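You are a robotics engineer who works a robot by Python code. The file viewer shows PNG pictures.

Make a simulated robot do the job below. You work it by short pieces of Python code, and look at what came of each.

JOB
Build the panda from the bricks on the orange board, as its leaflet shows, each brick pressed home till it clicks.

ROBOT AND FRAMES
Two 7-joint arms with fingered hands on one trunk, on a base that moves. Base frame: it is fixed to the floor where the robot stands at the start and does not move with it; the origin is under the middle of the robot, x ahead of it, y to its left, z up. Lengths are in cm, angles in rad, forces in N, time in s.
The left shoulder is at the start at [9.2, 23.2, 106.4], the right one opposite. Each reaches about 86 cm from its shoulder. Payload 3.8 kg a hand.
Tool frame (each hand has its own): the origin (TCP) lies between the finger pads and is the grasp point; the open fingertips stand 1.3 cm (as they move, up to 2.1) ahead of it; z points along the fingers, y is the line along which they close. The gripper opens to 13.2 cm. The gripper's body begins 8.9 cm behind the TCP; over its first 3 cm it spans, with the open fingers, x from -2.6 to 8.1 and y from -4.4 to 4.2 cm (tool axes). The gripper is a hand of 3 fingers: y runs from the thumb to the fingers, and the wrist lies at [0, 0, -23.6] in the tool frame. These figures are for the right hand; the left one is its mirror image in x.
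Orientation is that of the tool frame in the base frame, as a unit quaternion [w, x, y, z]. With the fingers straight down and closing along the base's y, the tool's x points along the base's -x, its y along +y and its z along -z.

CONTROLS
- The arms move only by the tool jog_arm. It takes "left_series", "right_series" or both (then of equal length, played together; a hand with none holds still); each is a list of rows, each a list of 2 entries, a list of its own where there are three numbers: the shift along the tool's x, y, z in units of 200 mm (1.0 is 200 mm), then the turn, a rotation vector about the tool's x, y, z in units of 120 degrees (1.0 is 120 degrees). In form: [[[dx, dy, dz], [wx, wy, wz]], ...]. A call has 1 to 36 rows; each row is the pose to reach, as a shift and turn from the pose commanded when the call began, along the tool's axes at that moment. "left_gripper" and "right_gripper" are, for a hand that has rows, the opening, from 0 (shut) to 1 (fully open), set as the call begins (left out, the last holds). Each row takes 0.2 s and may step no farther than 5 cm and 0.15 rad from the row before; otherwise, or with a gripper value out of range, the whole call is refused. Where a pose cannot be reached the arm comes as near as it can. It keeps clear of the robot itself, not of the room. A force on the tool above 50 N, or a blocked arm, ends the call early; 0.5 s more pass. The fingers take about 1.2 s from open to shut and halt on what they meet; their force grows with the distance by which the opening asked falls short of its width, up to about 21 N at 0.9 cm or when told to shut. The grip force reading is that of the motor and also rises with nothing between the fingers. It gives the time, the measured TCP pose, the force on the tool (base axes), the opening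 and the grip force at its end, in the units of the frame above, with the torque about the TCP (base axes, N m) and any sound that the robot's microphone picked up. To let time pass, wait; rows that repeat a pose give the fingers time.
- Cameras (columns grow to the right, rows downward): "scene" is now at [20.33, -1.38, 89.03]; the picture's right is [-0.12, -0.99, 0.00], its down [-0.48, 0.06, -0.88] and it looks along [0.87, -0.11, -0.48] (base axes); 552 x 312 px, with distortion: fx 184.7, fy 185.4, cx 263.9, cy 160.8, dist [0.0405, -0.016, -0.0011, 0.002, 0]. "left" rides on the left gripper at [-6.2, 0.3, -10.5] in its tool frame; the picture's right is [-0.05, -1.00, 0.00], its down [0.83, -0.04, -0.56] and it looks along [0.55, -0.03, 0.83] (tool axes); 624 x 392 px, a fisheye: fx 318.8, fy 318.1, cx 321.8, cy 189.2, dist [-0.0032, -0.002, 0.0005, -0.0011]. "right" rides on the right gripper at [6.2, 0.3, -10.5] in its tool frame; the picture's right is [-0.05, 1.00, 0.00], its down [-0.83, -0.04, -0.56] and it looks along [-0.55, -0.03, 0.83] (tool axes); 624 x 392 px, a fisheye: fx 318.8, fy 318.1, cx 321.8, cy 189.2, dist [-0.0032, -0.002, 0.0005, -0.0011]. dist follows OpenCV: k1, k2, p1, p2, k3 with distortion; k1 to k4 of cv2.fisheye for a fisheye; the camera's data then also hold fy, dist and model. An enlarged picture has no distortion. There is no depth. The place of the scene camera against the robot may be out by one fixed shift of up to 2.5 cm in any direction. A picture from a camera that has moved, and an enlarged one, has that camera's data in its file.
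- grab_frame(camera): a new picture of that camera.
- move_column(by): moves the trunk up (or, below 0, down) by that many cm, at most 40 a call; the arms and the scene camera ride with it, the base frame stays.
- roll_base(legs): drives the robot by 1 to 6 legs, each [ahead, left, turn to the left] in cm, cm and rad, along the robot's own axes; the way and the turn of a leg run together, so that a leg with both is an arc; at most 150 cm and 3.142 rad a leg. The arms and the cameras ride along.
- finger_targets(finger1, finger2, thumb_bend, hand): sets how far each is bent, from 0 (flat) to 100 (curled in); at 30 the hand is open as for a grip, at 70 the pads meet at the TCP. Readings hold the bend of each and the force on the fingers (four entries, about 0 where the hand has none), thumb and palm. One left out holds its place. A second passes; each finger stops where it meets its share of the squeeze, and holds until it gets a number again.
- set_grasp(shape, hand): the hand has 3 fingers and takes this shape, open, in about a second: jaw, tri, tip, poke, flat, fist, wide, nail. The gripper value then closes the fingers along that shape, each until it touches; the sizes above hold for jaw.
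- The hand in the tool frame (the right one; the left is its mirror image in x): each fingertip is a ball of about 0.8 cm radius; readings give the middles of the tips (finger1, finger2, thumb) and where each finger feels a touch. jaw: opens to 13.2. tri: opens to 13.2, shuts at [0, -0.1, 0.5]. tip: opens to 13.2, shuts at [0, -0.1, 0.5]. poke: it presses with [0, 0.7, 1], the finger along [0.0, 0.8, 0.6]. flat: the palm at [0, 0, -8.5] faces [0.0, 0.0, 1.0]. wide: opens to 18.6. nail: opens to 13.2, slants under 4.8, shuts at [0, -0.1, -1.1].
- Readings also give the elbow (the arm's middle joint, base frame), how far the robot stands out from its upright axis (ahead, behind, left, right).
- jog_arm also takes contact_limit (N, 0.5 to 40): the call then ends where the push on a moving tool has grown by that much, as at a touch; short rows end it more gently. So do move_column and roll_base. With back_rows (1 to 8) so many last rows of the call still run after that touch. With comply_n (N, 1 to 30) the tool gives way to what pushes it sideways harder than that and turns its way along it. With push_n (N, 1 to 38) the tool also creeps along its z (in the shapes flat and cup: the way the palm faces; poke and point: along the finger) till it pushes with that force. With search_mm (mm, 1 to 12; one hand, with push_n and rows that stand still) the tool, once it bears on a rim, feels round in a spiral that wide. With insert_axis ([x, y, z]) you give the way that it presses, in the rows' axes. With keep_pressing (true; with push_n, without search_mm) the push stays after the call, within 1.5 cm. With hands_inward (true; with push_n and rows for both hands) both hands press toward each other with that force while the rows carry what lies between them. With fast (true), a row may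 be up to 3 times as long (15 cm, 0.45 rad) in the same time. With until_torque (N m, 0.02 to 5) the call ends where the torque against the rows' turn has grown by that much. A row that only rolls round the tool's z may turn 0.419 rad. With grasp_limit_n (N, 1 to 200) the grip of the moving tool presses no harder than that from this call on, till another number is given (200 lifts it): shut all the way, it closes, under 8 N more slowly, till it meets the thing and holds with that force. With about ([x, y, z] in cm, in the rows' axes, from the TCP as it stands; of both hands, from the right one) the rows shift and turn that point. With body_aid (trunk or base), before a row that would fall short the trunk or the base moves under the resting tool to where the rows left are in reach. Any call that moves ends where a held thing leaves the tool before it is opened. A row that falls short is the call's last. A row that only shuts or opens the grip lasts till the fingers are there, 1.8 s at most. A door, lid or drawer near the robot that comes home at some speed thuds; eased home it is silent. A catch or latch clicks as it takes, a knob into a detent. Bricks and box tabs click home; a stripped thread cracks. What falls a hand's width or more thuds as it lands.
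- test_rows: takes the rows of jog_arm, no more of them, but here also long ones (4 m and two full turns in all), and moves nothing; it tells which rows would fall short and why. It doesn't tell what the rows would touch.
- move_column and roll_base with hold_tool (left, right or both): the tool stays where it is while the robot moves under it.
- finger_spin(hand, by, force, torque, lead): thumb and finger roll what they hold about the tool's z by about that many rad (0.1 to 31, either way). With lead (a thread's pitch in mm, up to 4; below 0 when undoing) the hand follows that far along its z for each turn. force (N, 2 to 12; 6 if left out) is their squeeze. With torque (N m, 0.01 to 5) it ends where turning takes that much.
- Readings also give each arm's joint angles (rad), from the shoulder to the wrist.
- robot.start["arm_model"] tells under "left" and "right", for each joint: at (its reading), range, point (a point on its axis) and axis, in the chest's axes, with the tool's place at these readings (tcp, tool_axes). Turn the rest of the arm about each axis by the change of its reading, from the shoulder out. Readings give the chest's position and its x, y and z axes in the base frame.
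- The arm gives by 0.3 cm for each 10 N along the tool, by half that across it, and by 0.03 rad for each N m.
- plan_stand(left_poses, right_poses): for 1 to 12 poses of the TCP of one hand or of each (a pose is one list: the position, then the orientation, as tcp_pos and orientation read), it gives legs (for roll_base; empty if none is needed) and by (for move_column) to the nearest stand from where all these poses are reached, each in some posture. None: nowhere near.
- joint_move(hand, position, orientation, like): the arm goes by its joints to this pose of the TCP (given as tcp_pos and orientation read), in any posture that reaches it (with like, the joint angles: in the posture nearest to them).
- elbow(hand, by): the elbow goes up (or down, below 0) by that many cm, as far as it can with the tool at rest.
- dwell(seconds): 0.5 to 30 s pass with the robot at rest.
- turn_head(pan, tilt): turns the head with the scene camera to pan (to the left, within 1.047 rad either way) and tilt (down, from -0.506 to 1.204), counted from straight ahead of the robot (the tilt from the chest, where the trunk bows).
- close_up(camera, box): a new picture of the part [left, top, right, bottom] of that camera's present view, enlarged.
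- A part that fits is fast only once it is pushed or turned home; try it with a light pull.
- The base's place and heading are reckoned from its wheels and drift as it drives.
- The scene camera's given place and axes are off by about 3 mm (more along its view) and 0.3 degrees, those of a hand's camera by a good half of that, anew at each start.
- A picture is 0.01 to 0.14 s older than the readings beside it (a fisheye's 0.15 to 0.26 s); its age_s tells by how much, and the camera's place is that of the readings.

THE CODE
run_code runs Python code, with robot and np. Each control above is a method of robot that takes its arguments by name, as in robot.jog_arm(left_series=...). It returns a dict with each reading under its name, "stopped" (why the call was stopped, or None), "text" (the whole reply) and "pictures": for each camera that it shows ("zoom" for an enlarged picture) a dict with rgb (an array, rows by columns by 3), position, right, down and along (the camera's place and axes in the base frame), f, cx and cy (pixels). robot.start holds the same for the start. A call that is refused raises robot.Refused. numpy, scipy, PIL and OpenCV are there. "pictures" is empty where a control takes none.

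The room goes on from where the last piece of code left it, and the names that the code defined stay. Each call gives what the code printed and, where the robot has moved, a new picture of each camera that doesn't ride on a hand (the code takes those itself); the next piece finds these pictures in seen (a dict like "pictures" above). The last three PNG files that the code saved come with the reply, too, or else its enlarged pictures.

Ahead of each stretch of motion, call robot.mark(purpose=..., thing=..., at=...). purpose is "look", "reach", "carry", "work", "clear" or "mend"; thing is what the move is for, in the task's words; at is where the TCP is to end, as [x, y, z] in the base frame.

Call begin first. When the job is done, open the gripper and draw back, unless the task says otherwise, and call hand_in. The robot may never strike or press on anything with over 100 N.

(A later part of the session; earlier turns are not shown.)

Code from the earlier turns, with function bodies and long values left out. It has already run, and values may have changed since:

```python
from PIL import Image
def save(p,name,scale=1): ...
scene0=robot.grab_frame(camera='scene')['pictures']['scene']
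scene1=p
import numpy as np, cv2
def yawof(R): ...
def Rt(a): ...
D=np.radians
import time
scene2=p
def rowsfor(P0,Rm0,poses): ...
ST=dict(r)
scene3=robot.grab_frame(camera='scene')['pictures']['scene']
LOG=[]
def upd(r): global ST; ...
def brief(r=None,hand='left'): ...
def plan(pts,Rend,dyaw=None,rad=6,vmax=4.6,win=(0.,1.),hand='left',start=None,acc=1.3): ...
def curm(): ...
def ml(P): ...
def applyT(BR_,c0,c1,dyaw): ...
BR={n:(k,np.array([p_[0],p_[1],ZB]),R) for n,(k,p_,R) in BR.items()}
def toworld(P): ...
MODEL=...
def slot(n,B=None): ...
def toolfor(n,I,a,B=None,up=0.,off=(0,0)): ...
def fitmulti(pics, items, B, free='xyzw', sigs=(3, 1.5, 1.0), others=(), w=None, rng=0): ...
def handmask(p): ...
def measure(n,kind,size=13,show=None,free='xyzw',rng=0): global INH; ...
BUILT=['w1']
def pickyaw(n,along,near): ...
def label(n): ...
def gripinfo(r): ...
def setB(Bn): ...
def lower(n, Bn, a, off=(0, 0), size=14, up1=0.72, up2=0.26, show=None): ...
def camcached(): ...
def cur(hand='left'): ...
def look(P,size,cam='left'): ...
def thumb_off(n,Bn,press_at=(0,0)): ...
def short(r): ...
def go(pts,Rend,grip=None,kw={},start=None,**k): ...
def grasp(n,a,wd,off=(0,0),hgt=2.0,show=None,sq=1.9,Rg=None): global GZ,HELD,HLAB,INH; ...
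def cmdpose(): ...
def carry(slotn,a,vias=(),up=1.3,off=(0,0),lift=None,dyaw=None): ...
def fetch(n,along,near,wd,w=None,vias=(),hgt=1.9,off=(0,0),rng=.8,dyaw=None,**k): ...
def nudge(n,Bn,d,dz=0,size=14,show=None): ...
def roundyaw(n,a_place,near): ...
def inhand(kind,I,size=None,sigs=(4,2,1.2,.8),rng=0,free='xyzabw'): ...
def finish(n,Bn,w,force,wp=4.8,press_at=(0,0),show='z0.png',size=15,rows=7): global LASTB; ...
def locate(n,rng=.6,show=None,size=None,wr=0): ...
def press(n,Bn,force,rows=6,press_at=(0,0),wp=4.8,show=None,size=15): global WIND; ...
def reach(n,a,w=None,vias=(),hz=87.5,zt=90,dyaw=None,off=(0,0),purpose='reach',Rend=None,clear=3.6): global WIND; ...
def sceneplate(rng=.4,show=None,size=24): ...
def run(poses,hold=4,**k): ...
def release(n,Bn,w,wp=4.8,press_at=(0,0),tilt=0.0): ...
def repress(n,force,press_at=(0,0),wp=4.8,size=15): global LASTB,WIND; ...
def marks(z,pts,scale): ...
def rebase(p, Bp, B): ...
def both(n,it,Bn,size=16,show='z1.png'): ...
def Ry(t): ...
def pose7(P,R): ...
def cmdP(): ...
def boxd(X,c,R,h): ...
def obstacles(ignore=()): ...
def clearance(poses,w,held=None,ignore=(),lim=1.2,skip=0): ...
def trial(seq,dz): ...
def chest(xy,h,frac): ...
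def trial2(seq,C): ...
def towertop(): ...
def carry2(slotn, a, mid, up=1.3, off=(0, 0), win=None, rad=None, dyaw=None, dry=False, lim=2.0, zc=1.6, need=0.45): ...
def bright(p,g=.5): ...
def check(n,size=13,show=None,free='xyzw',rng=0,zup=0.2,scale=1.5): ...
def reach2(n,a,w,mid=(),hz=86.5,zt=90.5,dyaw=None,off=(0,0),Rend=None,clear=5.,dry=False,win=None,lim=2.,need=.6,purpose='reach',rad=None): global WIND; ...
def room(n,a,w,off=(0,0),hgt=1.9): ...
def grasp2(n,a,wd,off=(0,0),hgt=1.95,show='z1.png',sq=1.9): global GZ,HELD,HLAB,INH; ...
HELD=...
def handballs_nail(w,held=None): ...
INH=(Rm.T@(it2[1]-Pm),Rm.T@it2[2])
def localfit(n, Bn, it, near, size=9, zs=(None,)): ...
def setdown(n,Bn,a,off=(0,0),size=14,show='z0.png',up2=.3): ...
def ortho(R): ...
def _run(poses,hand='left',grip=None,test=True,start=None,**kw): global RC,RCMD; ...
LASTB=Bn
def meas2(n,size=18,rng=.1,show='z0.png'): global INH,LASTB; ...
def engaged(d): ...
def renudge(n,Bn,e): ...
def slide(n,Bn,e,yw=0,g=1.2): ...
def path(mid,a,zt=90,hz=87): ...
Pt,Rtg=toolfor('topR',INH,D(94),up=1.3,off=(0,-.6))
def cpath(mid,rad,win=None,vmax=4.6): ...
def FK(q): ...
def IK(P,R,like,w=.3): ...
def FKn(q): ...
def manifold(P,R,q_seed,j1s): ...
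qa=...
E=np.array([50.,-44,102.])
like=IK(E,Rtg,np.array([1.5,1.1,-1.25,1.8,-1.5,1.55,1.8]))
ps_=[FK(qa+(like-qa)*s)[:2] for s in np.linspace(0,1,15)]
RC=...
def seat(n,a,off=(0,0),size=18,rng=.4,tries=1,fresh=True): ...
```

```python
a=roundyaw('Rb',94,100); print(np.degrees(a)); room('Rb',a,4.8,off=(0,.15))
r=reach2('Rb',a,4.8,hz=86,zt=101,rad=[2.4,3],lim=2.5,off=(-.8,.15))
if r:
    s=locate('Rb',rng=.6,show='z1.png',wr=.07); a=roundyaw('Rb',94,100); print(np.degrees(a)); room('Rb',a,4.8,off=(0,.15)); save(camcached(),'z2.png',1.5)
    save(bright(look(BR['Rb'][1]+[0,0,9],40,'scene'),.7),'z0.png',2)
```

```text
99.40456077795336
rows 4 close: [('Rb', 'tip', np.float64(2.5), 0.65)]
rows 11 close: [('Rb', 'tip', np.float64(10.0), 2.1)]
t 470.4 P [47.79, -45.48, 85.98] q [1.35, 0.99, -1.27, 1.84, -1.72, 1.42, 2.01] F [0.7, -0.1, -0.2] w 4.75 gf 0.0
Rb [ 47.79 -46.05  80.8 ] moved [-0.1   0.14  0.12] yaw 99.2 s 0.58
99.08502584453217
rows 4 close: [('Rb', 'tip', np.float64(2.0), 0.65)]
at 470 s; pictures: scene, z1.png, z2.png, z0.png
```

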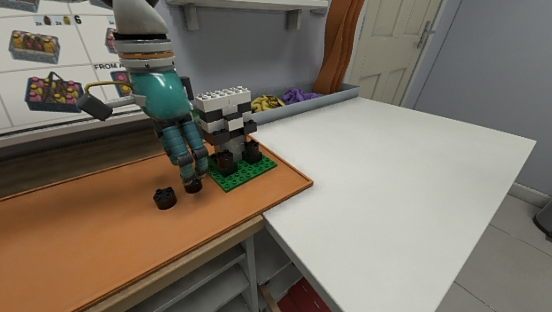

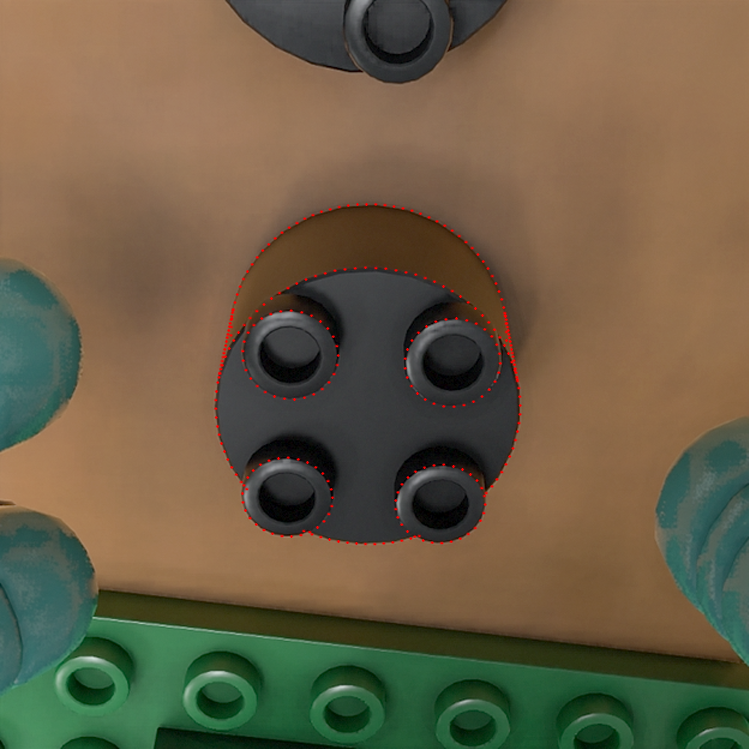

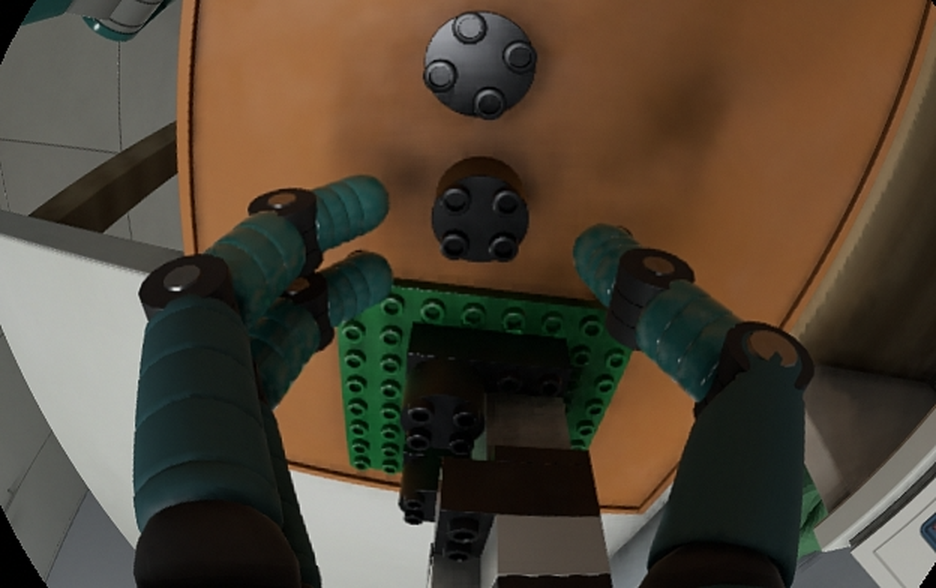

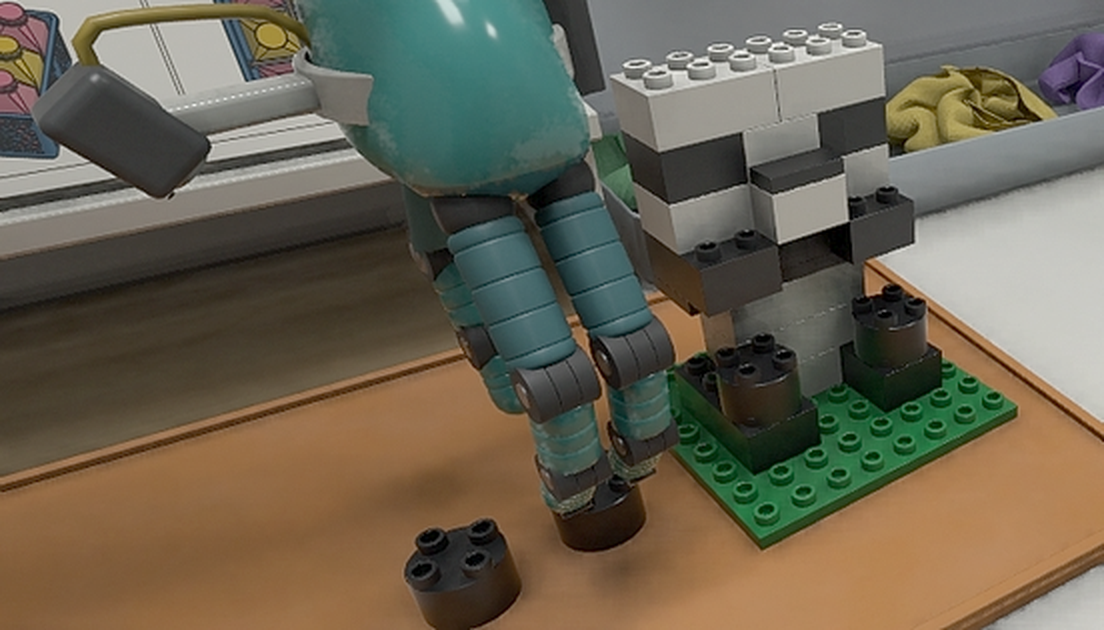

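```python
ok=grasp2('Rb',a,2.8,off=(0,.15),hgt=1.95); print(ok)
if ok:
    del BR['Rb']; Pm=cur()[0]
    r=carry2('earL',94,[[Pm[0],Pm[1]+1,101]],rad=[3.5,2],lim=2.,zc=1.2,win=(.4,.9))
    if r: print(seat('earL',94,size=20))
```

```text
in tool [ 0.07 -0.37  1.9 ] axis [ 0.002 -0.007] yaw -180.0 s 0.57
t 473.3 grip w 2.44 gf 21.4 ff [9.5, 11.3, 0.0, 0.1, 20.3, 0.1] tips [[-1.2, 2.0, 0.48], [1.16, 2.06, 0.53], [-0.03, -1.92, 0.28]] touch [[-0.78, 1.59, 0.46], [0.93, 1.59, 0.55], [0.08, -1.25, 0.33]] F [0.3, -0.6, 0.0] None None
in tool [0.08 0.2  1.81] axis [0.02 0.02] yaw 179.9 s 0.55
True
rows 11 close: [('Ra', 'held', np.float64(1.0), 1.37), ('topL', 'held', np.float64(10.0), 0.85), ('topR', 'held', np.float64(10.0), 1.81)]
t 476.4 P [51.19, -52.67, 98.74] q [1.6, 0.88, -1.17, 1.52, -1.53, 1.62, 1.77] F [0.3, 0.2, 0.0] w 2.4 gf 20.8
in tool [0.1  0.21 1.79] axis [0.018 0.025] yaw 179.8 s 0.55
plate [ 49.76 -56.08  80.68] 4.47 s 0.55 | brick-slot [-0.103 -0.004  1.502] yaw -0.1 tilt [-0.006  0.001]
both: s 0.56 0.6 0.42 hand only [-0.152 -0.025  1.396] | brick-slot [-0.173  0.014  1.442] yaw -0.15 tilt [-0.003 -0.   ] base tilt [ 0.007 -0.001]
set down F [-1.41, -0.44, 3.24]
in tool [0.11 0.21 1.76] axis [0.012 0.019] yaw 180.0 s 0.55
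plate [ 49.88 -56.13  80.91] 4.58 s 0.55 | brick-slot [ 0.073 -0.041  0.311] yaw -0.47 tilt [0.001 0.009]
both: s 0.55 0.61 0.41 hand only [ 0.018 -0.034  0.3  ] | brick-slot [0.002 0.013 0.342] yaw -0.16 tilt [0.002 0.003] base tilt [ 0.008 -0.001]
True
at 478 s; pictures: scene, z0.png, z1.png
```

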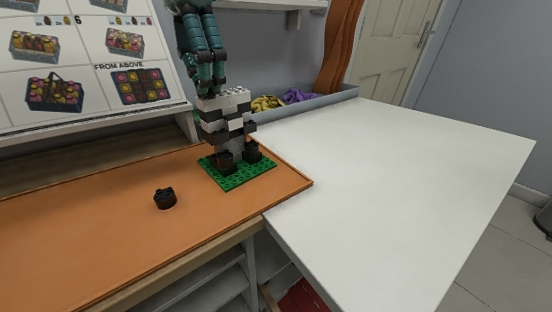

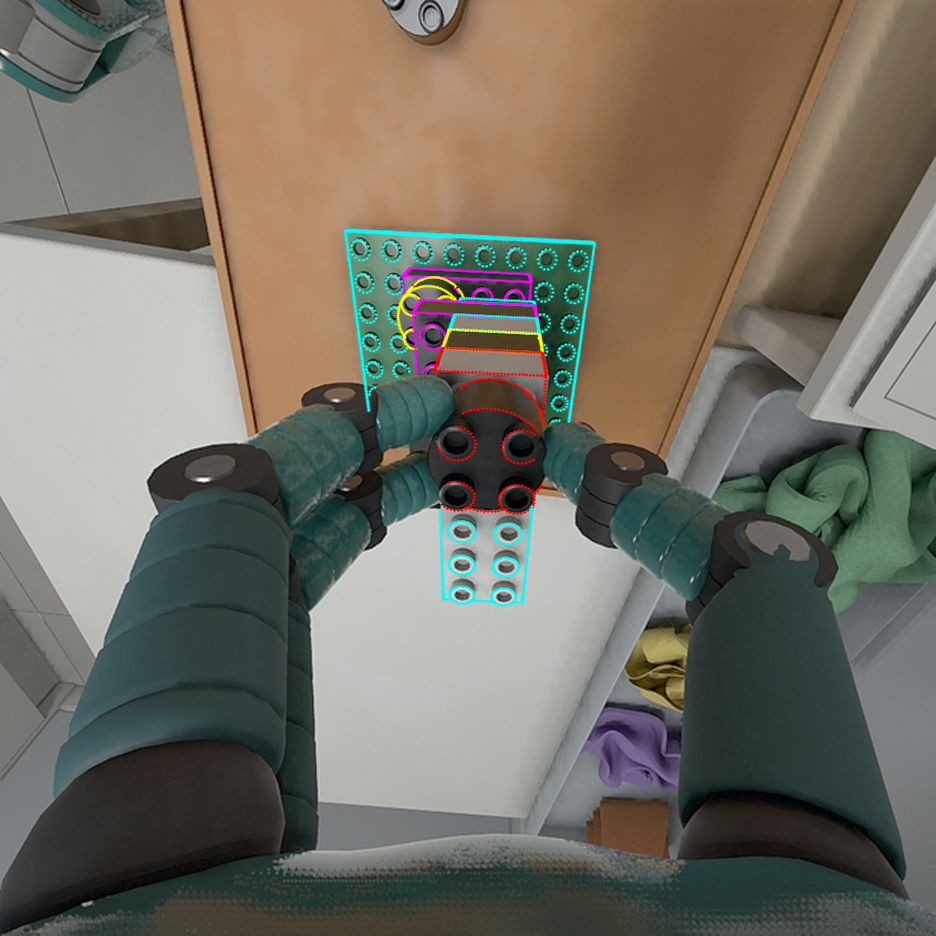

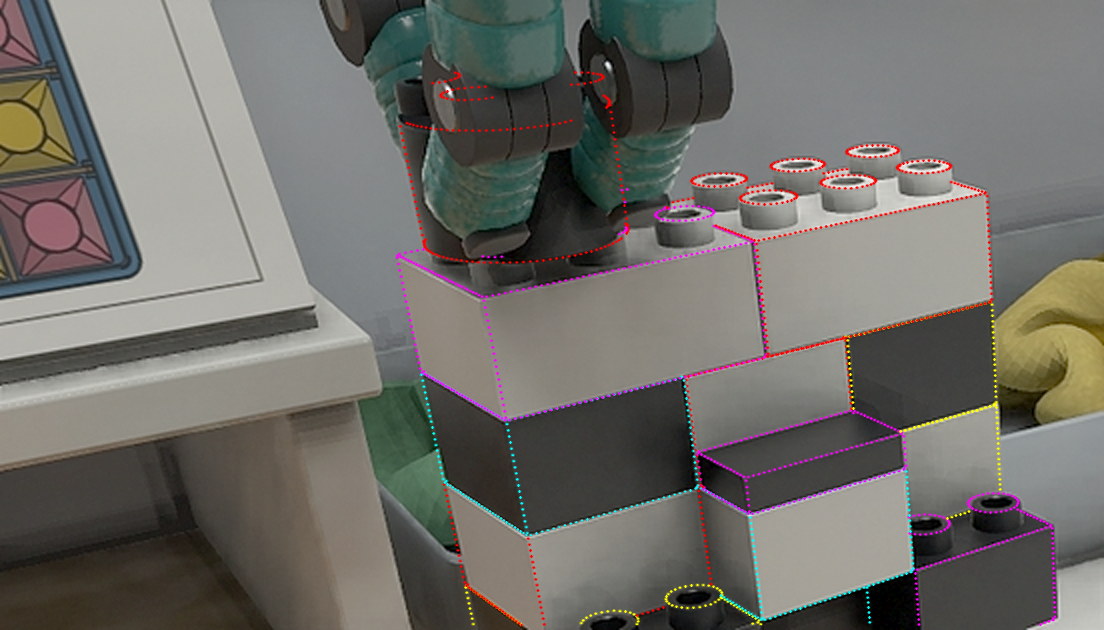

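```python
LAT=[-.002,.011,0]
finish('earL',LASTB,4.8,26,size=20)
save(bright(look(slot('snout')[1]+[0,0,1],34,'scene'),.7),'z2.png',2)
```

```text
released w 4.77 F [1.2, -0.7, 1.0]
plate [ 49.88 -56.19  80.76] 4.28 s 0.56 | brick-slot [ 0.065 -0.045  0.33 ] yaw -0.06 tilt [0.006 0.008] s 0.53
t 483.4 e [0.04 0.05 0.  ] heard click F [0.0, 0.3, 26.6] mean [0.51, -1.3, 24.02] ff [0.0, 0.0, 0.0, 0.0, 28.0, 0.0] touch [None, None, [-0.12, -3.56, 1.25]] None
plate [ 49.86 -56.1   80.74] 4.46 s 0.56 | brick-slot [0.039 0.032 0.018] yaw -0.42 tilt [-0.005  0.018] s 0.5
HOME
at 483 s; pictures: scene, z0.png, z2.png
```

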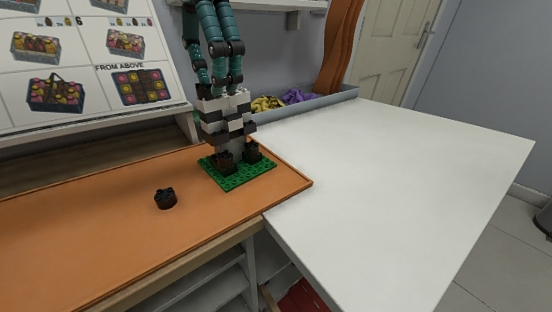

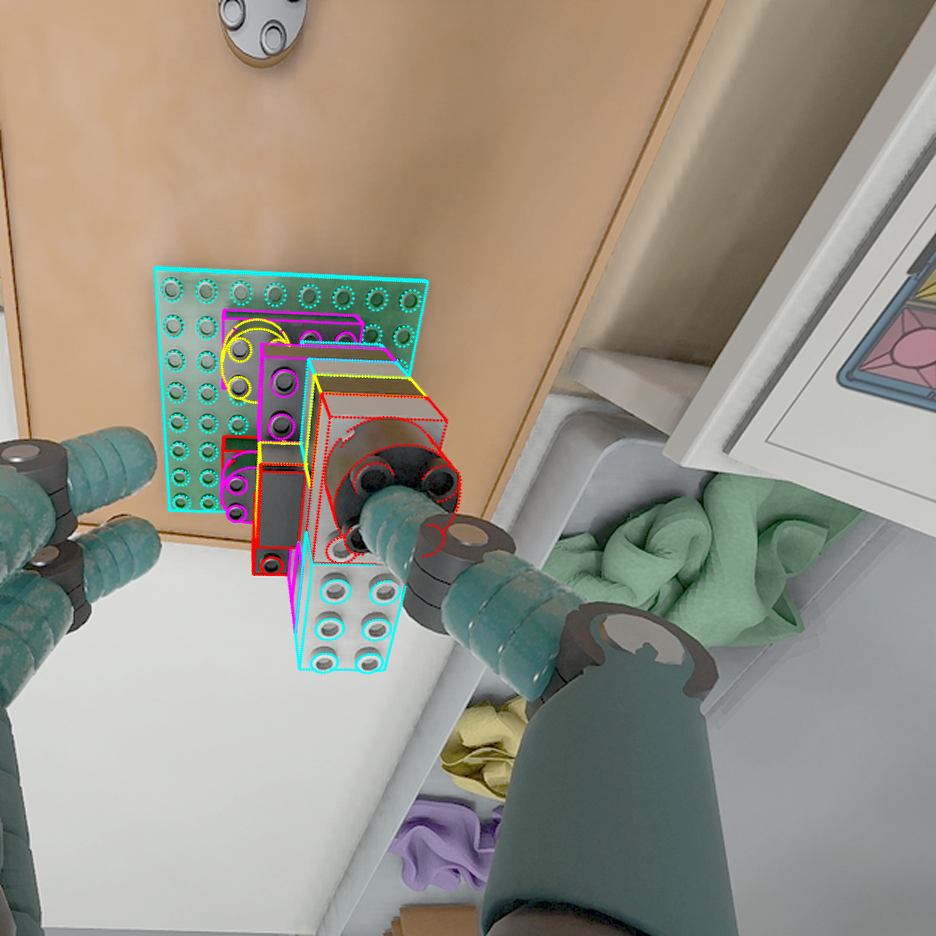

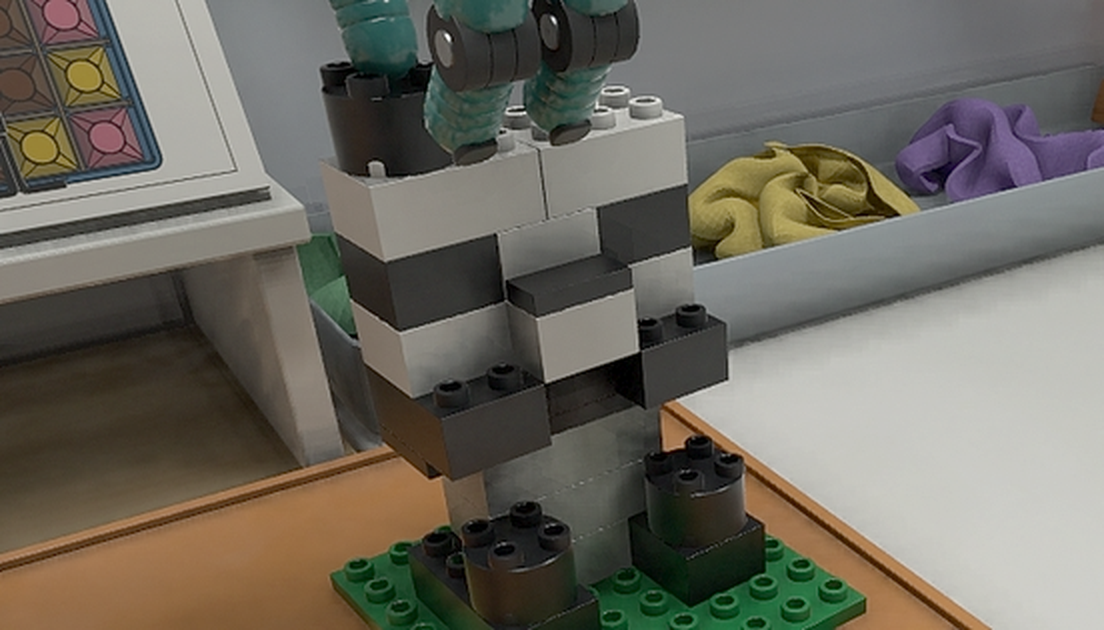

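```python
a=roundyaw('Ra',94,80); print(np.degrees(a)); room('Ra',a,4.8,off=(0,.0))
r=reach2('Ra',a,4.8,hz=86,zt=102,rad=[2.4,4.5],lim=2.5)
if r:
    s=locate('Ra',rng=.6,show='z1.png',wr=.07); a=roundyaw('Ra',94,80)
    if s>.45 and grasp2('Ra',a,2.8,off=(0,-.1),hgt=1.95):
        del BR['Ra']; Pm=cur()[0]
        r=carry2('earR',94,[[Pm[0],Pm[1],103.5]],rad=[6,2],lim=2.,zc=1.3,win=(.3,.9))
        if r: print(seat('earR',94,size=20))
```

```text
70.64032428027024
rows 4 close: [('Ra', 'tip', np.float64(2.5), 0.79)]
rows 10 close: [('Ra', 'tip', np.float64(9.0), 2.16), ('earL', 'tip', np.float64(1.0), 2.18)]
t 486.4 P [47.02, -41.31, 85.92] q [1.3, 1.11, -1.26, 1.99, -1.73, 1.4, 1.55] F [-0.2, 0.1, -0.5] w 4.85 gf 0.0
Ra [ 46.69 -41.23  80.7 ] moved [-0.13  0.06  0.02] yaw 71.1 s 0.6
in tool [-0.18 -0.04  1.91] axis [-0.008 -0.001] yaw 179.4 s 0.56
trim [-0.18  0.   -0.  ]
t 489.3 grip w 2.53 gf 21.1 ff [8.8, 10.0, 0.1, 0.1, 18.4, 0.0] tips [[-1.19, 2.08, 0.52], [1.21, 1.93, 0.45], [0.03, -2.08, 0.29]] touch [[-0.8, 1.52, 0.52], [0.91, 1.45, 0.46], [-0.02, -1.4, 0.27]] F [0.1, -0.6, -0.7] None None
in tool [0.03 0.12 1.82] axis [-0.011  0.018] yaw 178.3 s 0.54
rows 14 close: [('topL', 'held', np.float64(13.0), 1.81), ('topR', 'held', np.float64(13.0), 0.85)]
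t 493.0 P [52.06, -59.06, 98.44] q [1.68, 0.65, -1.22, 1.14, -1.54, 1.64, 1.61] F [0.1, 0.1, 0.2] w 2.51 gf 21.3
in tool [-0.01  0.14  1.74] axis [-0.001  0.015] yaw 177.9 s 0.57
plate [ 49.91 -56.03  80.76] 3.59 s 0.55 | brick-slot [ 0.343 -0.033  1.278] yaw 1.08 tilt [ 0.003 -0.011]
both: s 0.57 0.56 0.44 hand only [ 0.325 -0.059  1.159] | brick-slot [ 0.321 -0.056  1.18 ] yaw 0.6 tilt [ 0.005 -0.01 ] base tilt [0.    0.002]
set down F [-0.08, 0.19, 2.36]
in tool [-0.01  0.12  1.71] axis [-0.002  0.025] yaw 177.8 s 0.58
plate [ 49.84 -56.06  80.74] 3.95 s 0.55 | brick-slot [-0.206  0.065  0.503] yaw 0.42 tilt [-0.012 -0.004]
both: s 0.57 0.58 0.42 hand only [-0.209  0.045  0.396] | brick-slot [-0.224  0.082  0.44 ] yaw 0.13 tilt [-0.007 -0.013] base tilt [0.003 0.003]
slide by [ 0.27 -0.12]
slide F [-0.34, -1.13, -0.01]
in tool [0.   0.13 1.73] axis [-0.009  0.017] yaw 177.7 s 0.58
plate [ 49.84 -56.08  80.77] 4.59 s 0.56 | brick-slot [-0.005  0.023  0.417] yaw -0.15 tilt [-0.005  0.004]
both: s 0.58 0.58 0.42 hand only [-0.001  0.005  0.353] | brick-slot [-0.012  0.031  0.389] yaw -0.24 tilt [ 0.    -0.004] base tilt [-0.001  0.004]
False
at 497 s; pictures: scene, z0.png, z1.png
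```

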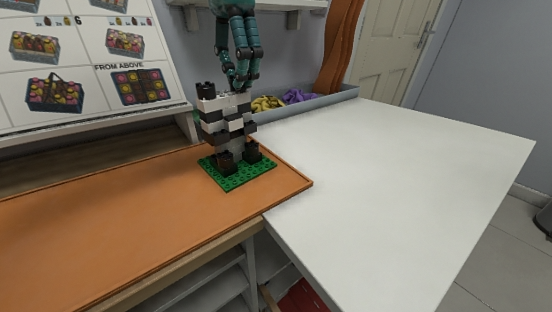

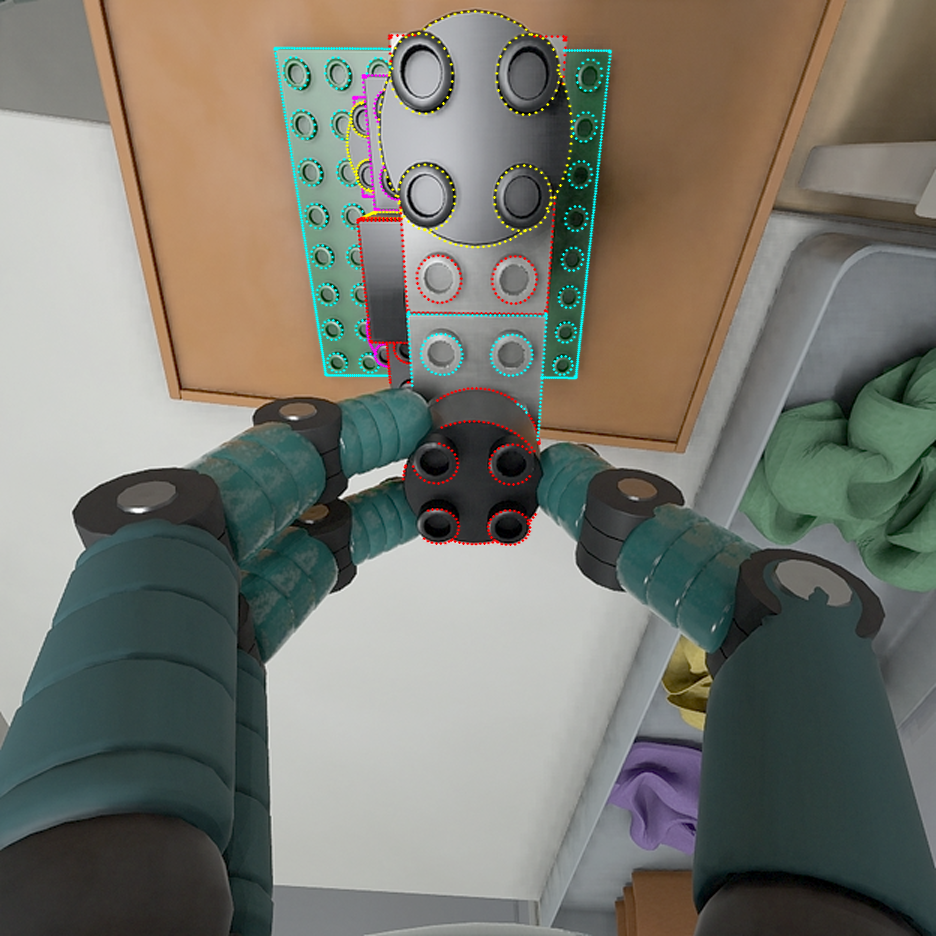

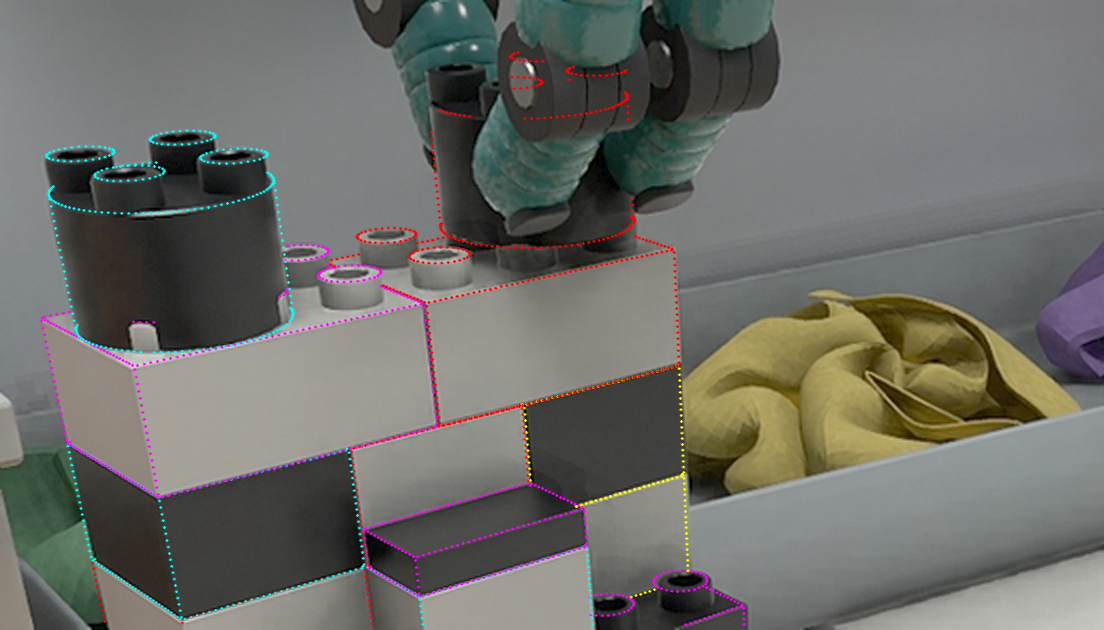

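```python
finish('earR',LASTB,4.8,26,size=20)
save(bright(look(slot('snout')[1]+[0,0,1],34,'scene'),.7),'z2.png',2)
```

```text
released w 4.74 F [-0.4, 0.8, 1.2]
plate [ 49.78 -56.17  80.8 ] 4.67 s 0.56 | brick-slot [ 0.051 -0.047  0.28 ] yaw 0.07 tilt [-0.01   0.024] s 0.5
t 501.7 e [-0.04 -0.2   0.  ] heard click F [-0.8, -1.1, 26.6] mean [0.47, -1.88, 24.04] ff [0.0, 0.0, 0.1, 0.1, 27.8, 0.0] touch [None, None, [-0.35, -3.62, 1.2]] None
plate [ 49.83 -56.21  80.85] 4.66 s 0.57 | brick-slot [ 0.004 -0.014 -0.023] yaw 0.21 tilt [0. 0.] s 0.51
HOME
at 502 s; pictures: scene, z0.png, z2.png
```

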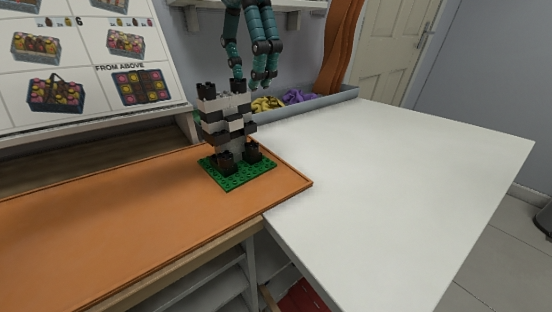

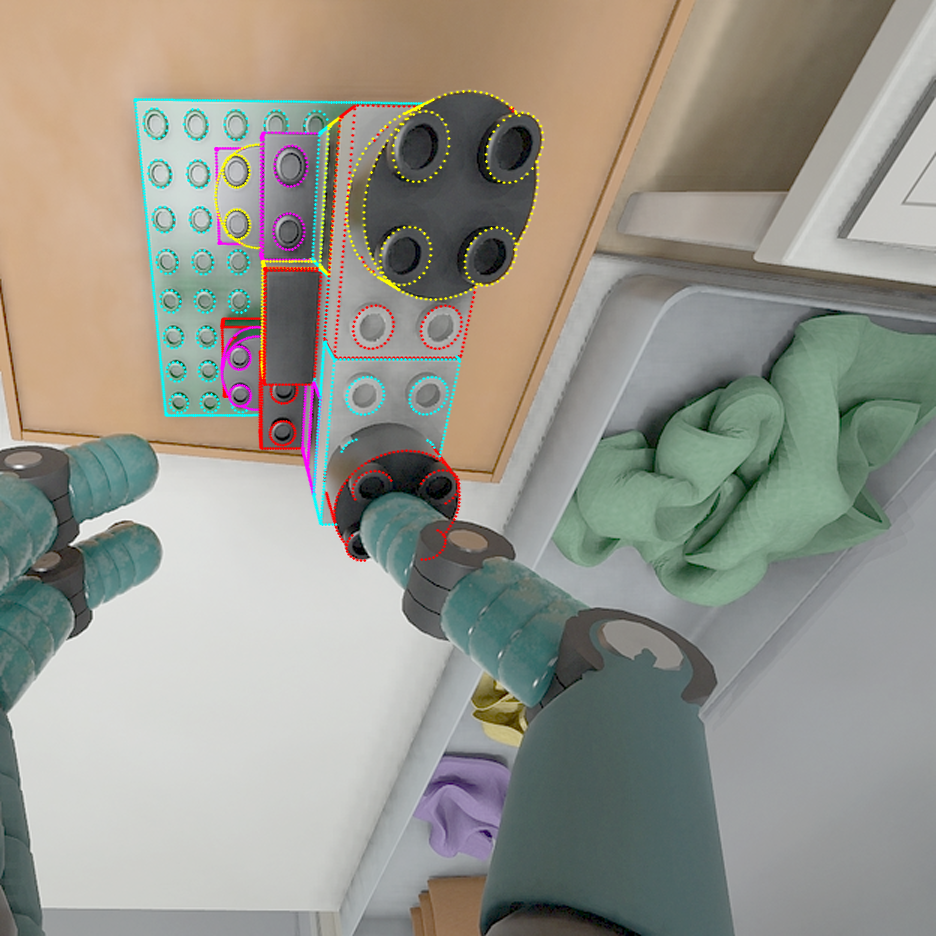

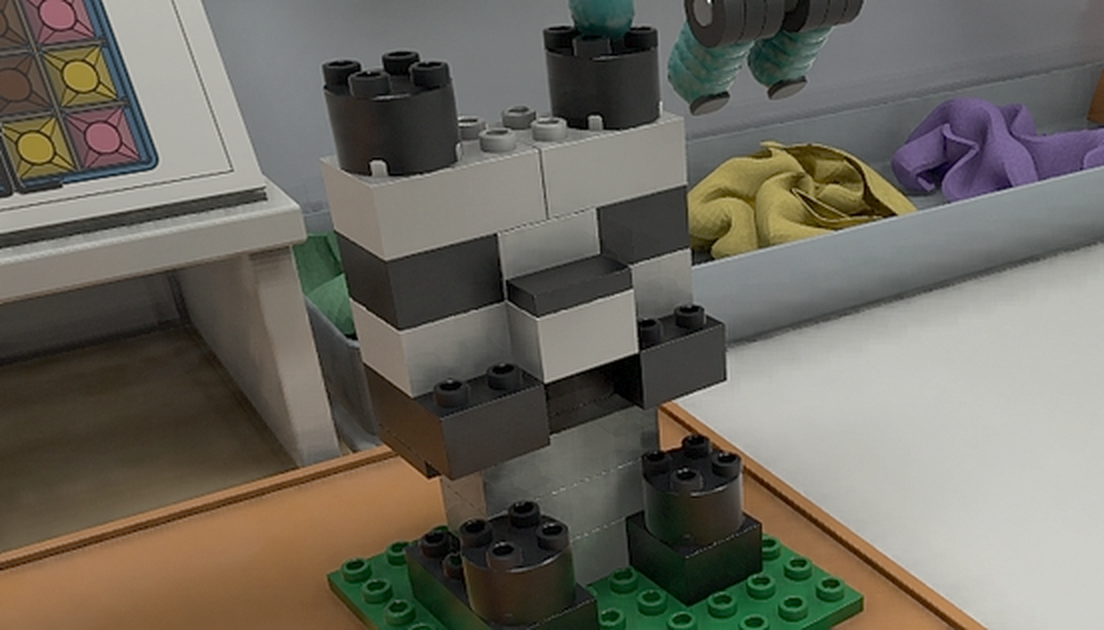

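```python
Pm=cur()[0]-[0,0,.3]; Pc=cmdP(); END=np.array([42.,-36.,104.])
poses=plan([[Pm[0],Pm[1],Pm[2]+6],END],Rt(D(100)),rad=[3],win=(.2,1),start=(Pm,RC),acc=1.2)
i=min(j for j,(P,R) in enumerate(poses) if P[2]>Pm[2]+3.2)+1
c=clearance(poses,13.2,skip=i-1,lim=3); t=robot.test_rows(left_series=rowsfor(Pc,RC,poses))['text']; print(t[:200])
if c>1 and 'every row' in t:
    robot.mark(purpose='clear',thing='panda',at=ml(END))
    r=run(poses[:i],start=(Pc,RC),hold=0); r=run(poses[i:],start=poses[i-1],grip=1.0,hold=2); short(r); WIND=np.zeros(3)
    zs=look(slot('armL')[1]+[0,-3,1],42,'scene'); save(bright(zs,.7),'z2.png',2)
    save(camcached(),'z1.png',1.5)
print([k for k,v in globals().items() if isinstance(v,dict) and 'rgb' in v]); print([(r_['time_s'],r_['heard']) for r_ in LOG if r_.get('heard')])
```

```text
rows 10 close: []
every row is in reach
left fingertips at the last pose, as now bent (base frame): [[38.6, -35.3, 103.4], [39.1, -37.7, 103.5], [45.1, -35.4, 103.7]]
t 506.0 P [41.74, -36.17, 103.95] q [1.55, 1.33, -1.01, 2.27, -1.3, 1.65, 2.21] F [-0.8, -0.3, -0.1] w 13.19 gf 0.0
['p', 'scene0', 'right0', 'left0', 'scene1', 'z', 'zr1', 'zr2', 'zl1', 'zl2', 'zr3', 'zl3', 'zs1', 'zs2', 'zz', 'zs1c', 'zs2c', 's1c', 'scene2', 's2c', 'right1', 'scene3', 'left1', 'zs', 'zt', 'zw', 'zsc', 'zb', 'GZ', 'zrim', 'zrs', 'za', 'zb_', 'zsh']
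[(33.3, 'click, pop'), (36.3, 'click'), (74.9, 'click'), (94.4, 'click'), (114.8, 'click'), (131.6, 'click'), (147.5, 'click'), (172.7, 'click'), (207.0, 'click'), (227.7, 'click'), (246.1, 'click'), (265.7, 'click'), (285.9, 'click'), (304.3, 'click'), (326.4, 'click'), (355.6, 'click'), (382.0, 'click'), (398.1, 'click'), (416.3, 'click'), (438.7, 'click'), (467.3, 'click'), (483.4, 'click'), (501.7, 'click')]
at 506 s; pictures: scene, z2.png, z1.png
```

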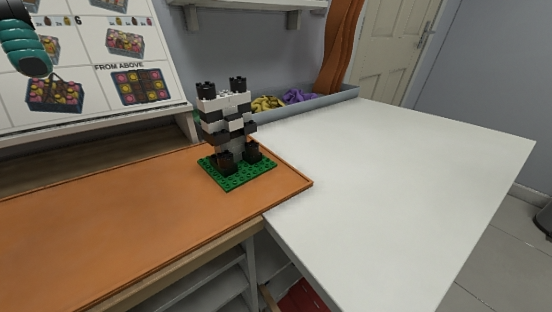

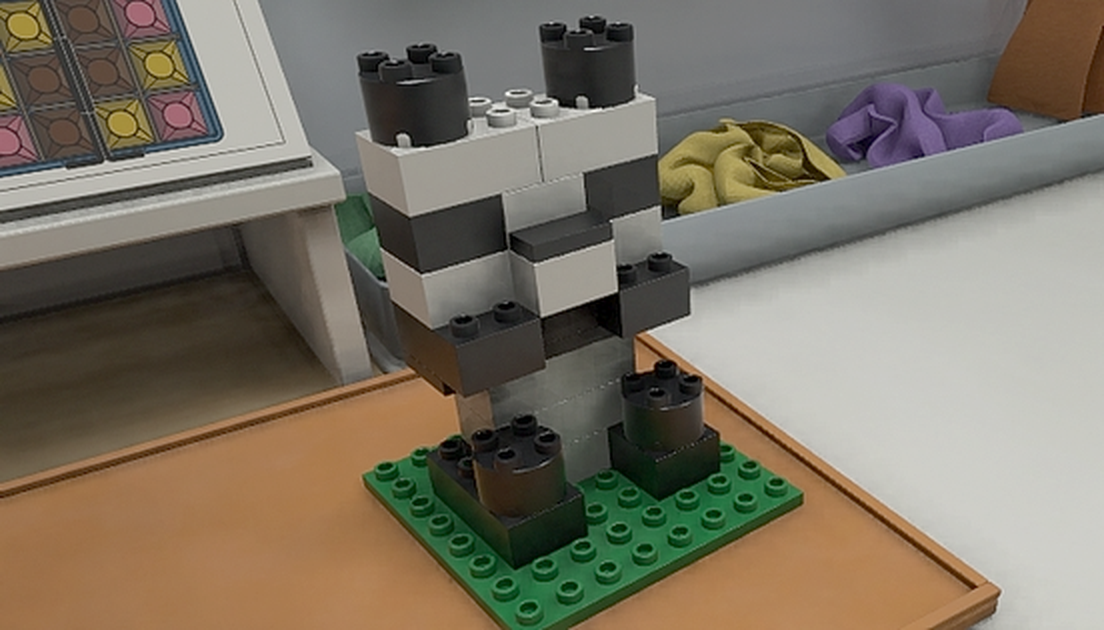

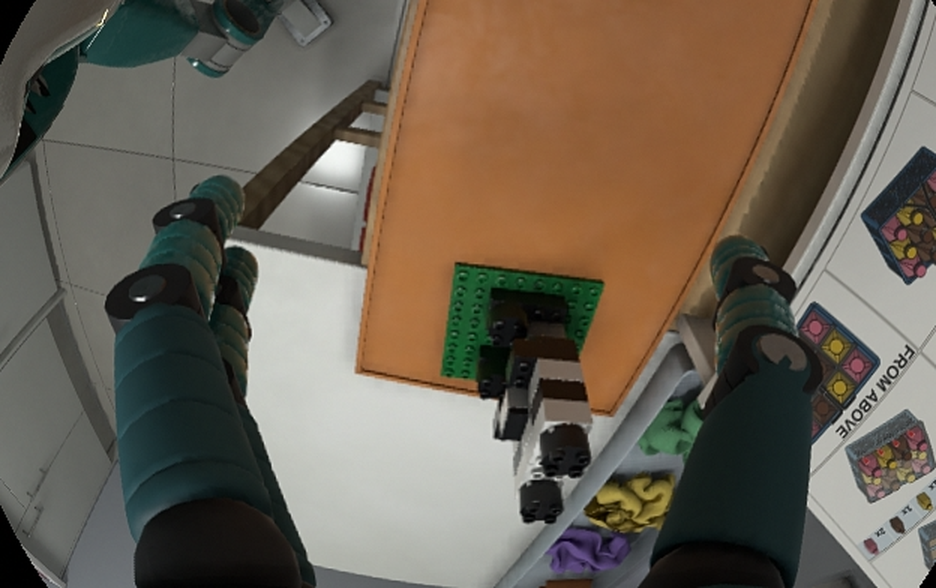

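```python
names=['scene0','scene1','scene2','scene3','zs1','zs2','zr1','zl1','zz']
ims=[Image.fromarray(globals()[n]['rgb']).resize((552,312)) for n in names]
W=Image.new('RGB',(552*3,312*3))
for j,im in enumerate(ims): W.paste(im,((j%3)*552,(j//3)*312))
W.save('z0.png')
a1=bright(look(slot('belly1')[1]+[-1.5,0,1],22,'scene'),.55); a2=bright(look(slot('brow')[1]+[-1,0,0],26,'scene'),.55)
W=Image.new('RGB',(1104,1260)); W.paste(Image.fromarray(a2['rgb']).resize((1104,630),Image.LANCZOS),(0,0)); W.paste(Image.fromarray(a1['rgb']).resize((1104,630),Image.LANCZOS),(0,630)); W.save('z1.png')
zh=look(slot('chest')[1]+[0,2,0],22); save(bright(zh,.6),'z2.png',1.6)
```

```text
at 506 s; pictures: z0.png, z1.png, z2.png
```

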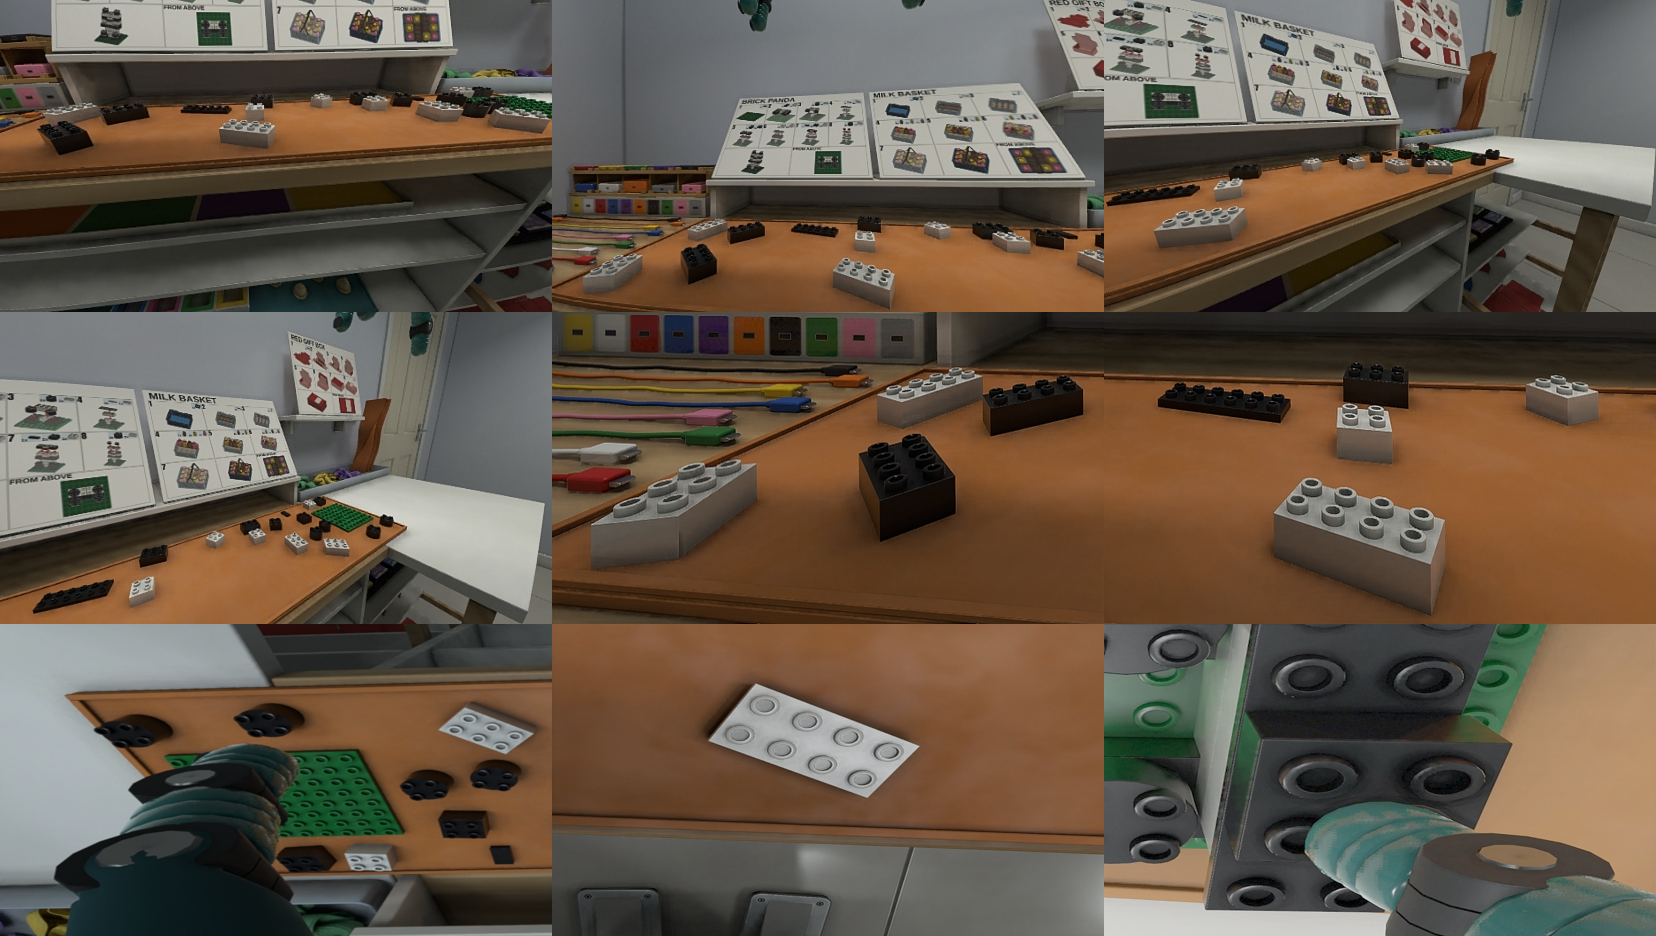

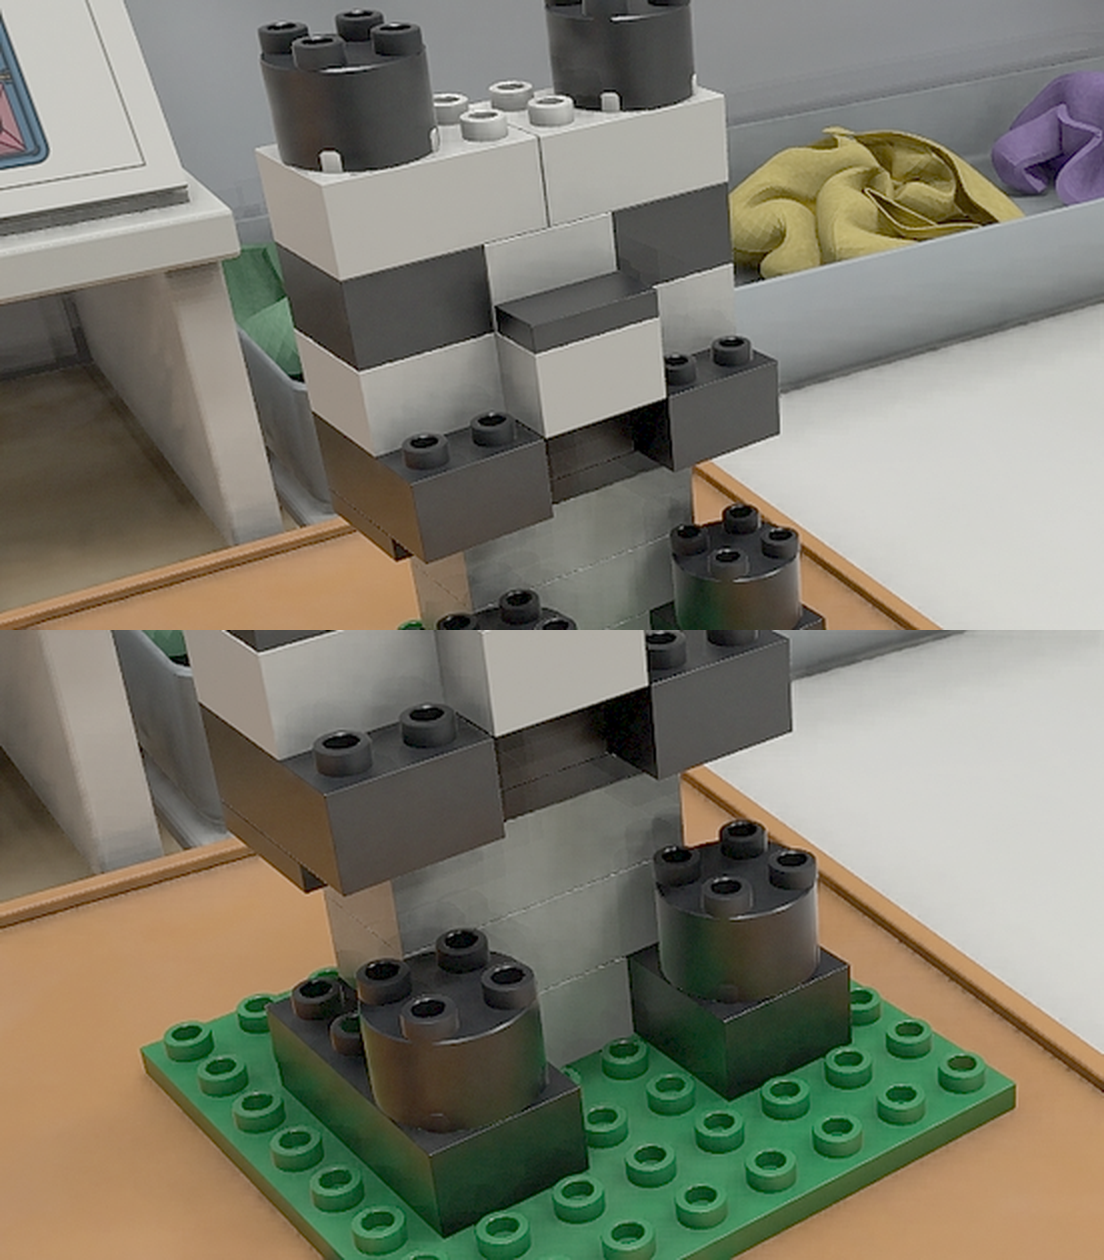

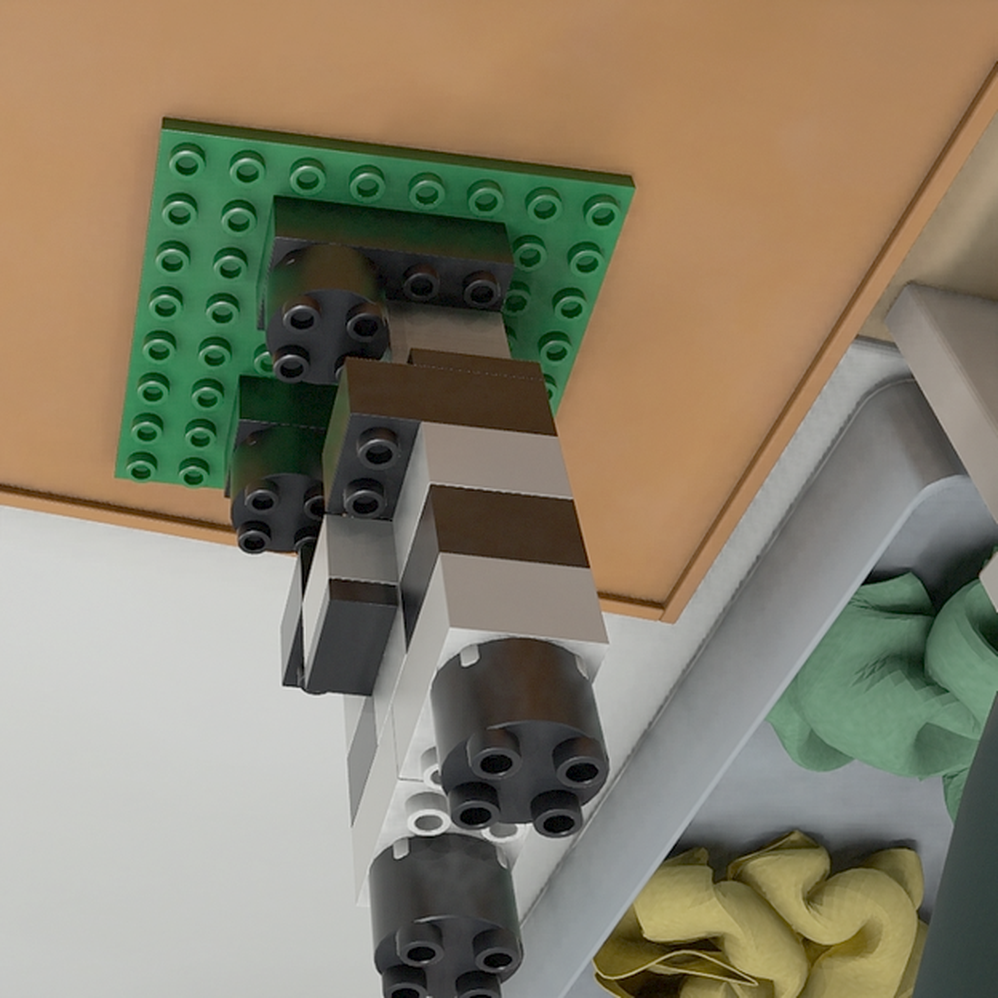

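```python
def crop(p,b,s): return Image.fromarray(bright(p,.8)['rgb']).crop(b).resize(((b[2]-b[0])*s,(b[3]-b[1])*s),Image.BICUBIC)
W=Image.new('RGB',(1500,900),'white')
W.paste(crop(scene0,(80,0,140,52),8),(0,0)); W.paste(crop(scene0,(185,2,245,52),8),(500,0)); W.paste(crop(scene2,(30,75,110,122),6),(1000,0)); W.paste(crop(scene3,(0,70,160,210),3),(0,450)); W.paste(crop(scene1,(165,95,325,180),5),(520,450))
W.save('z0.png')
Bs,s=sceneplate(rng=.4); print(np.round(BR['B'][1],2),np.degrees(yawof(BR['B'][2])),len(BUILT),[n for n in MODEL if n not in BUILT],list(BR))
```

```text
plate by head camera [ 50.1  -56.15  80.68] 5.39 moved [0.27 0.06 0.  ] s 0.53
[ 49.83 -56.21  80.68] 4.656574783452591 22 [] ['B']
at 506 s; pictures: z0.png
```

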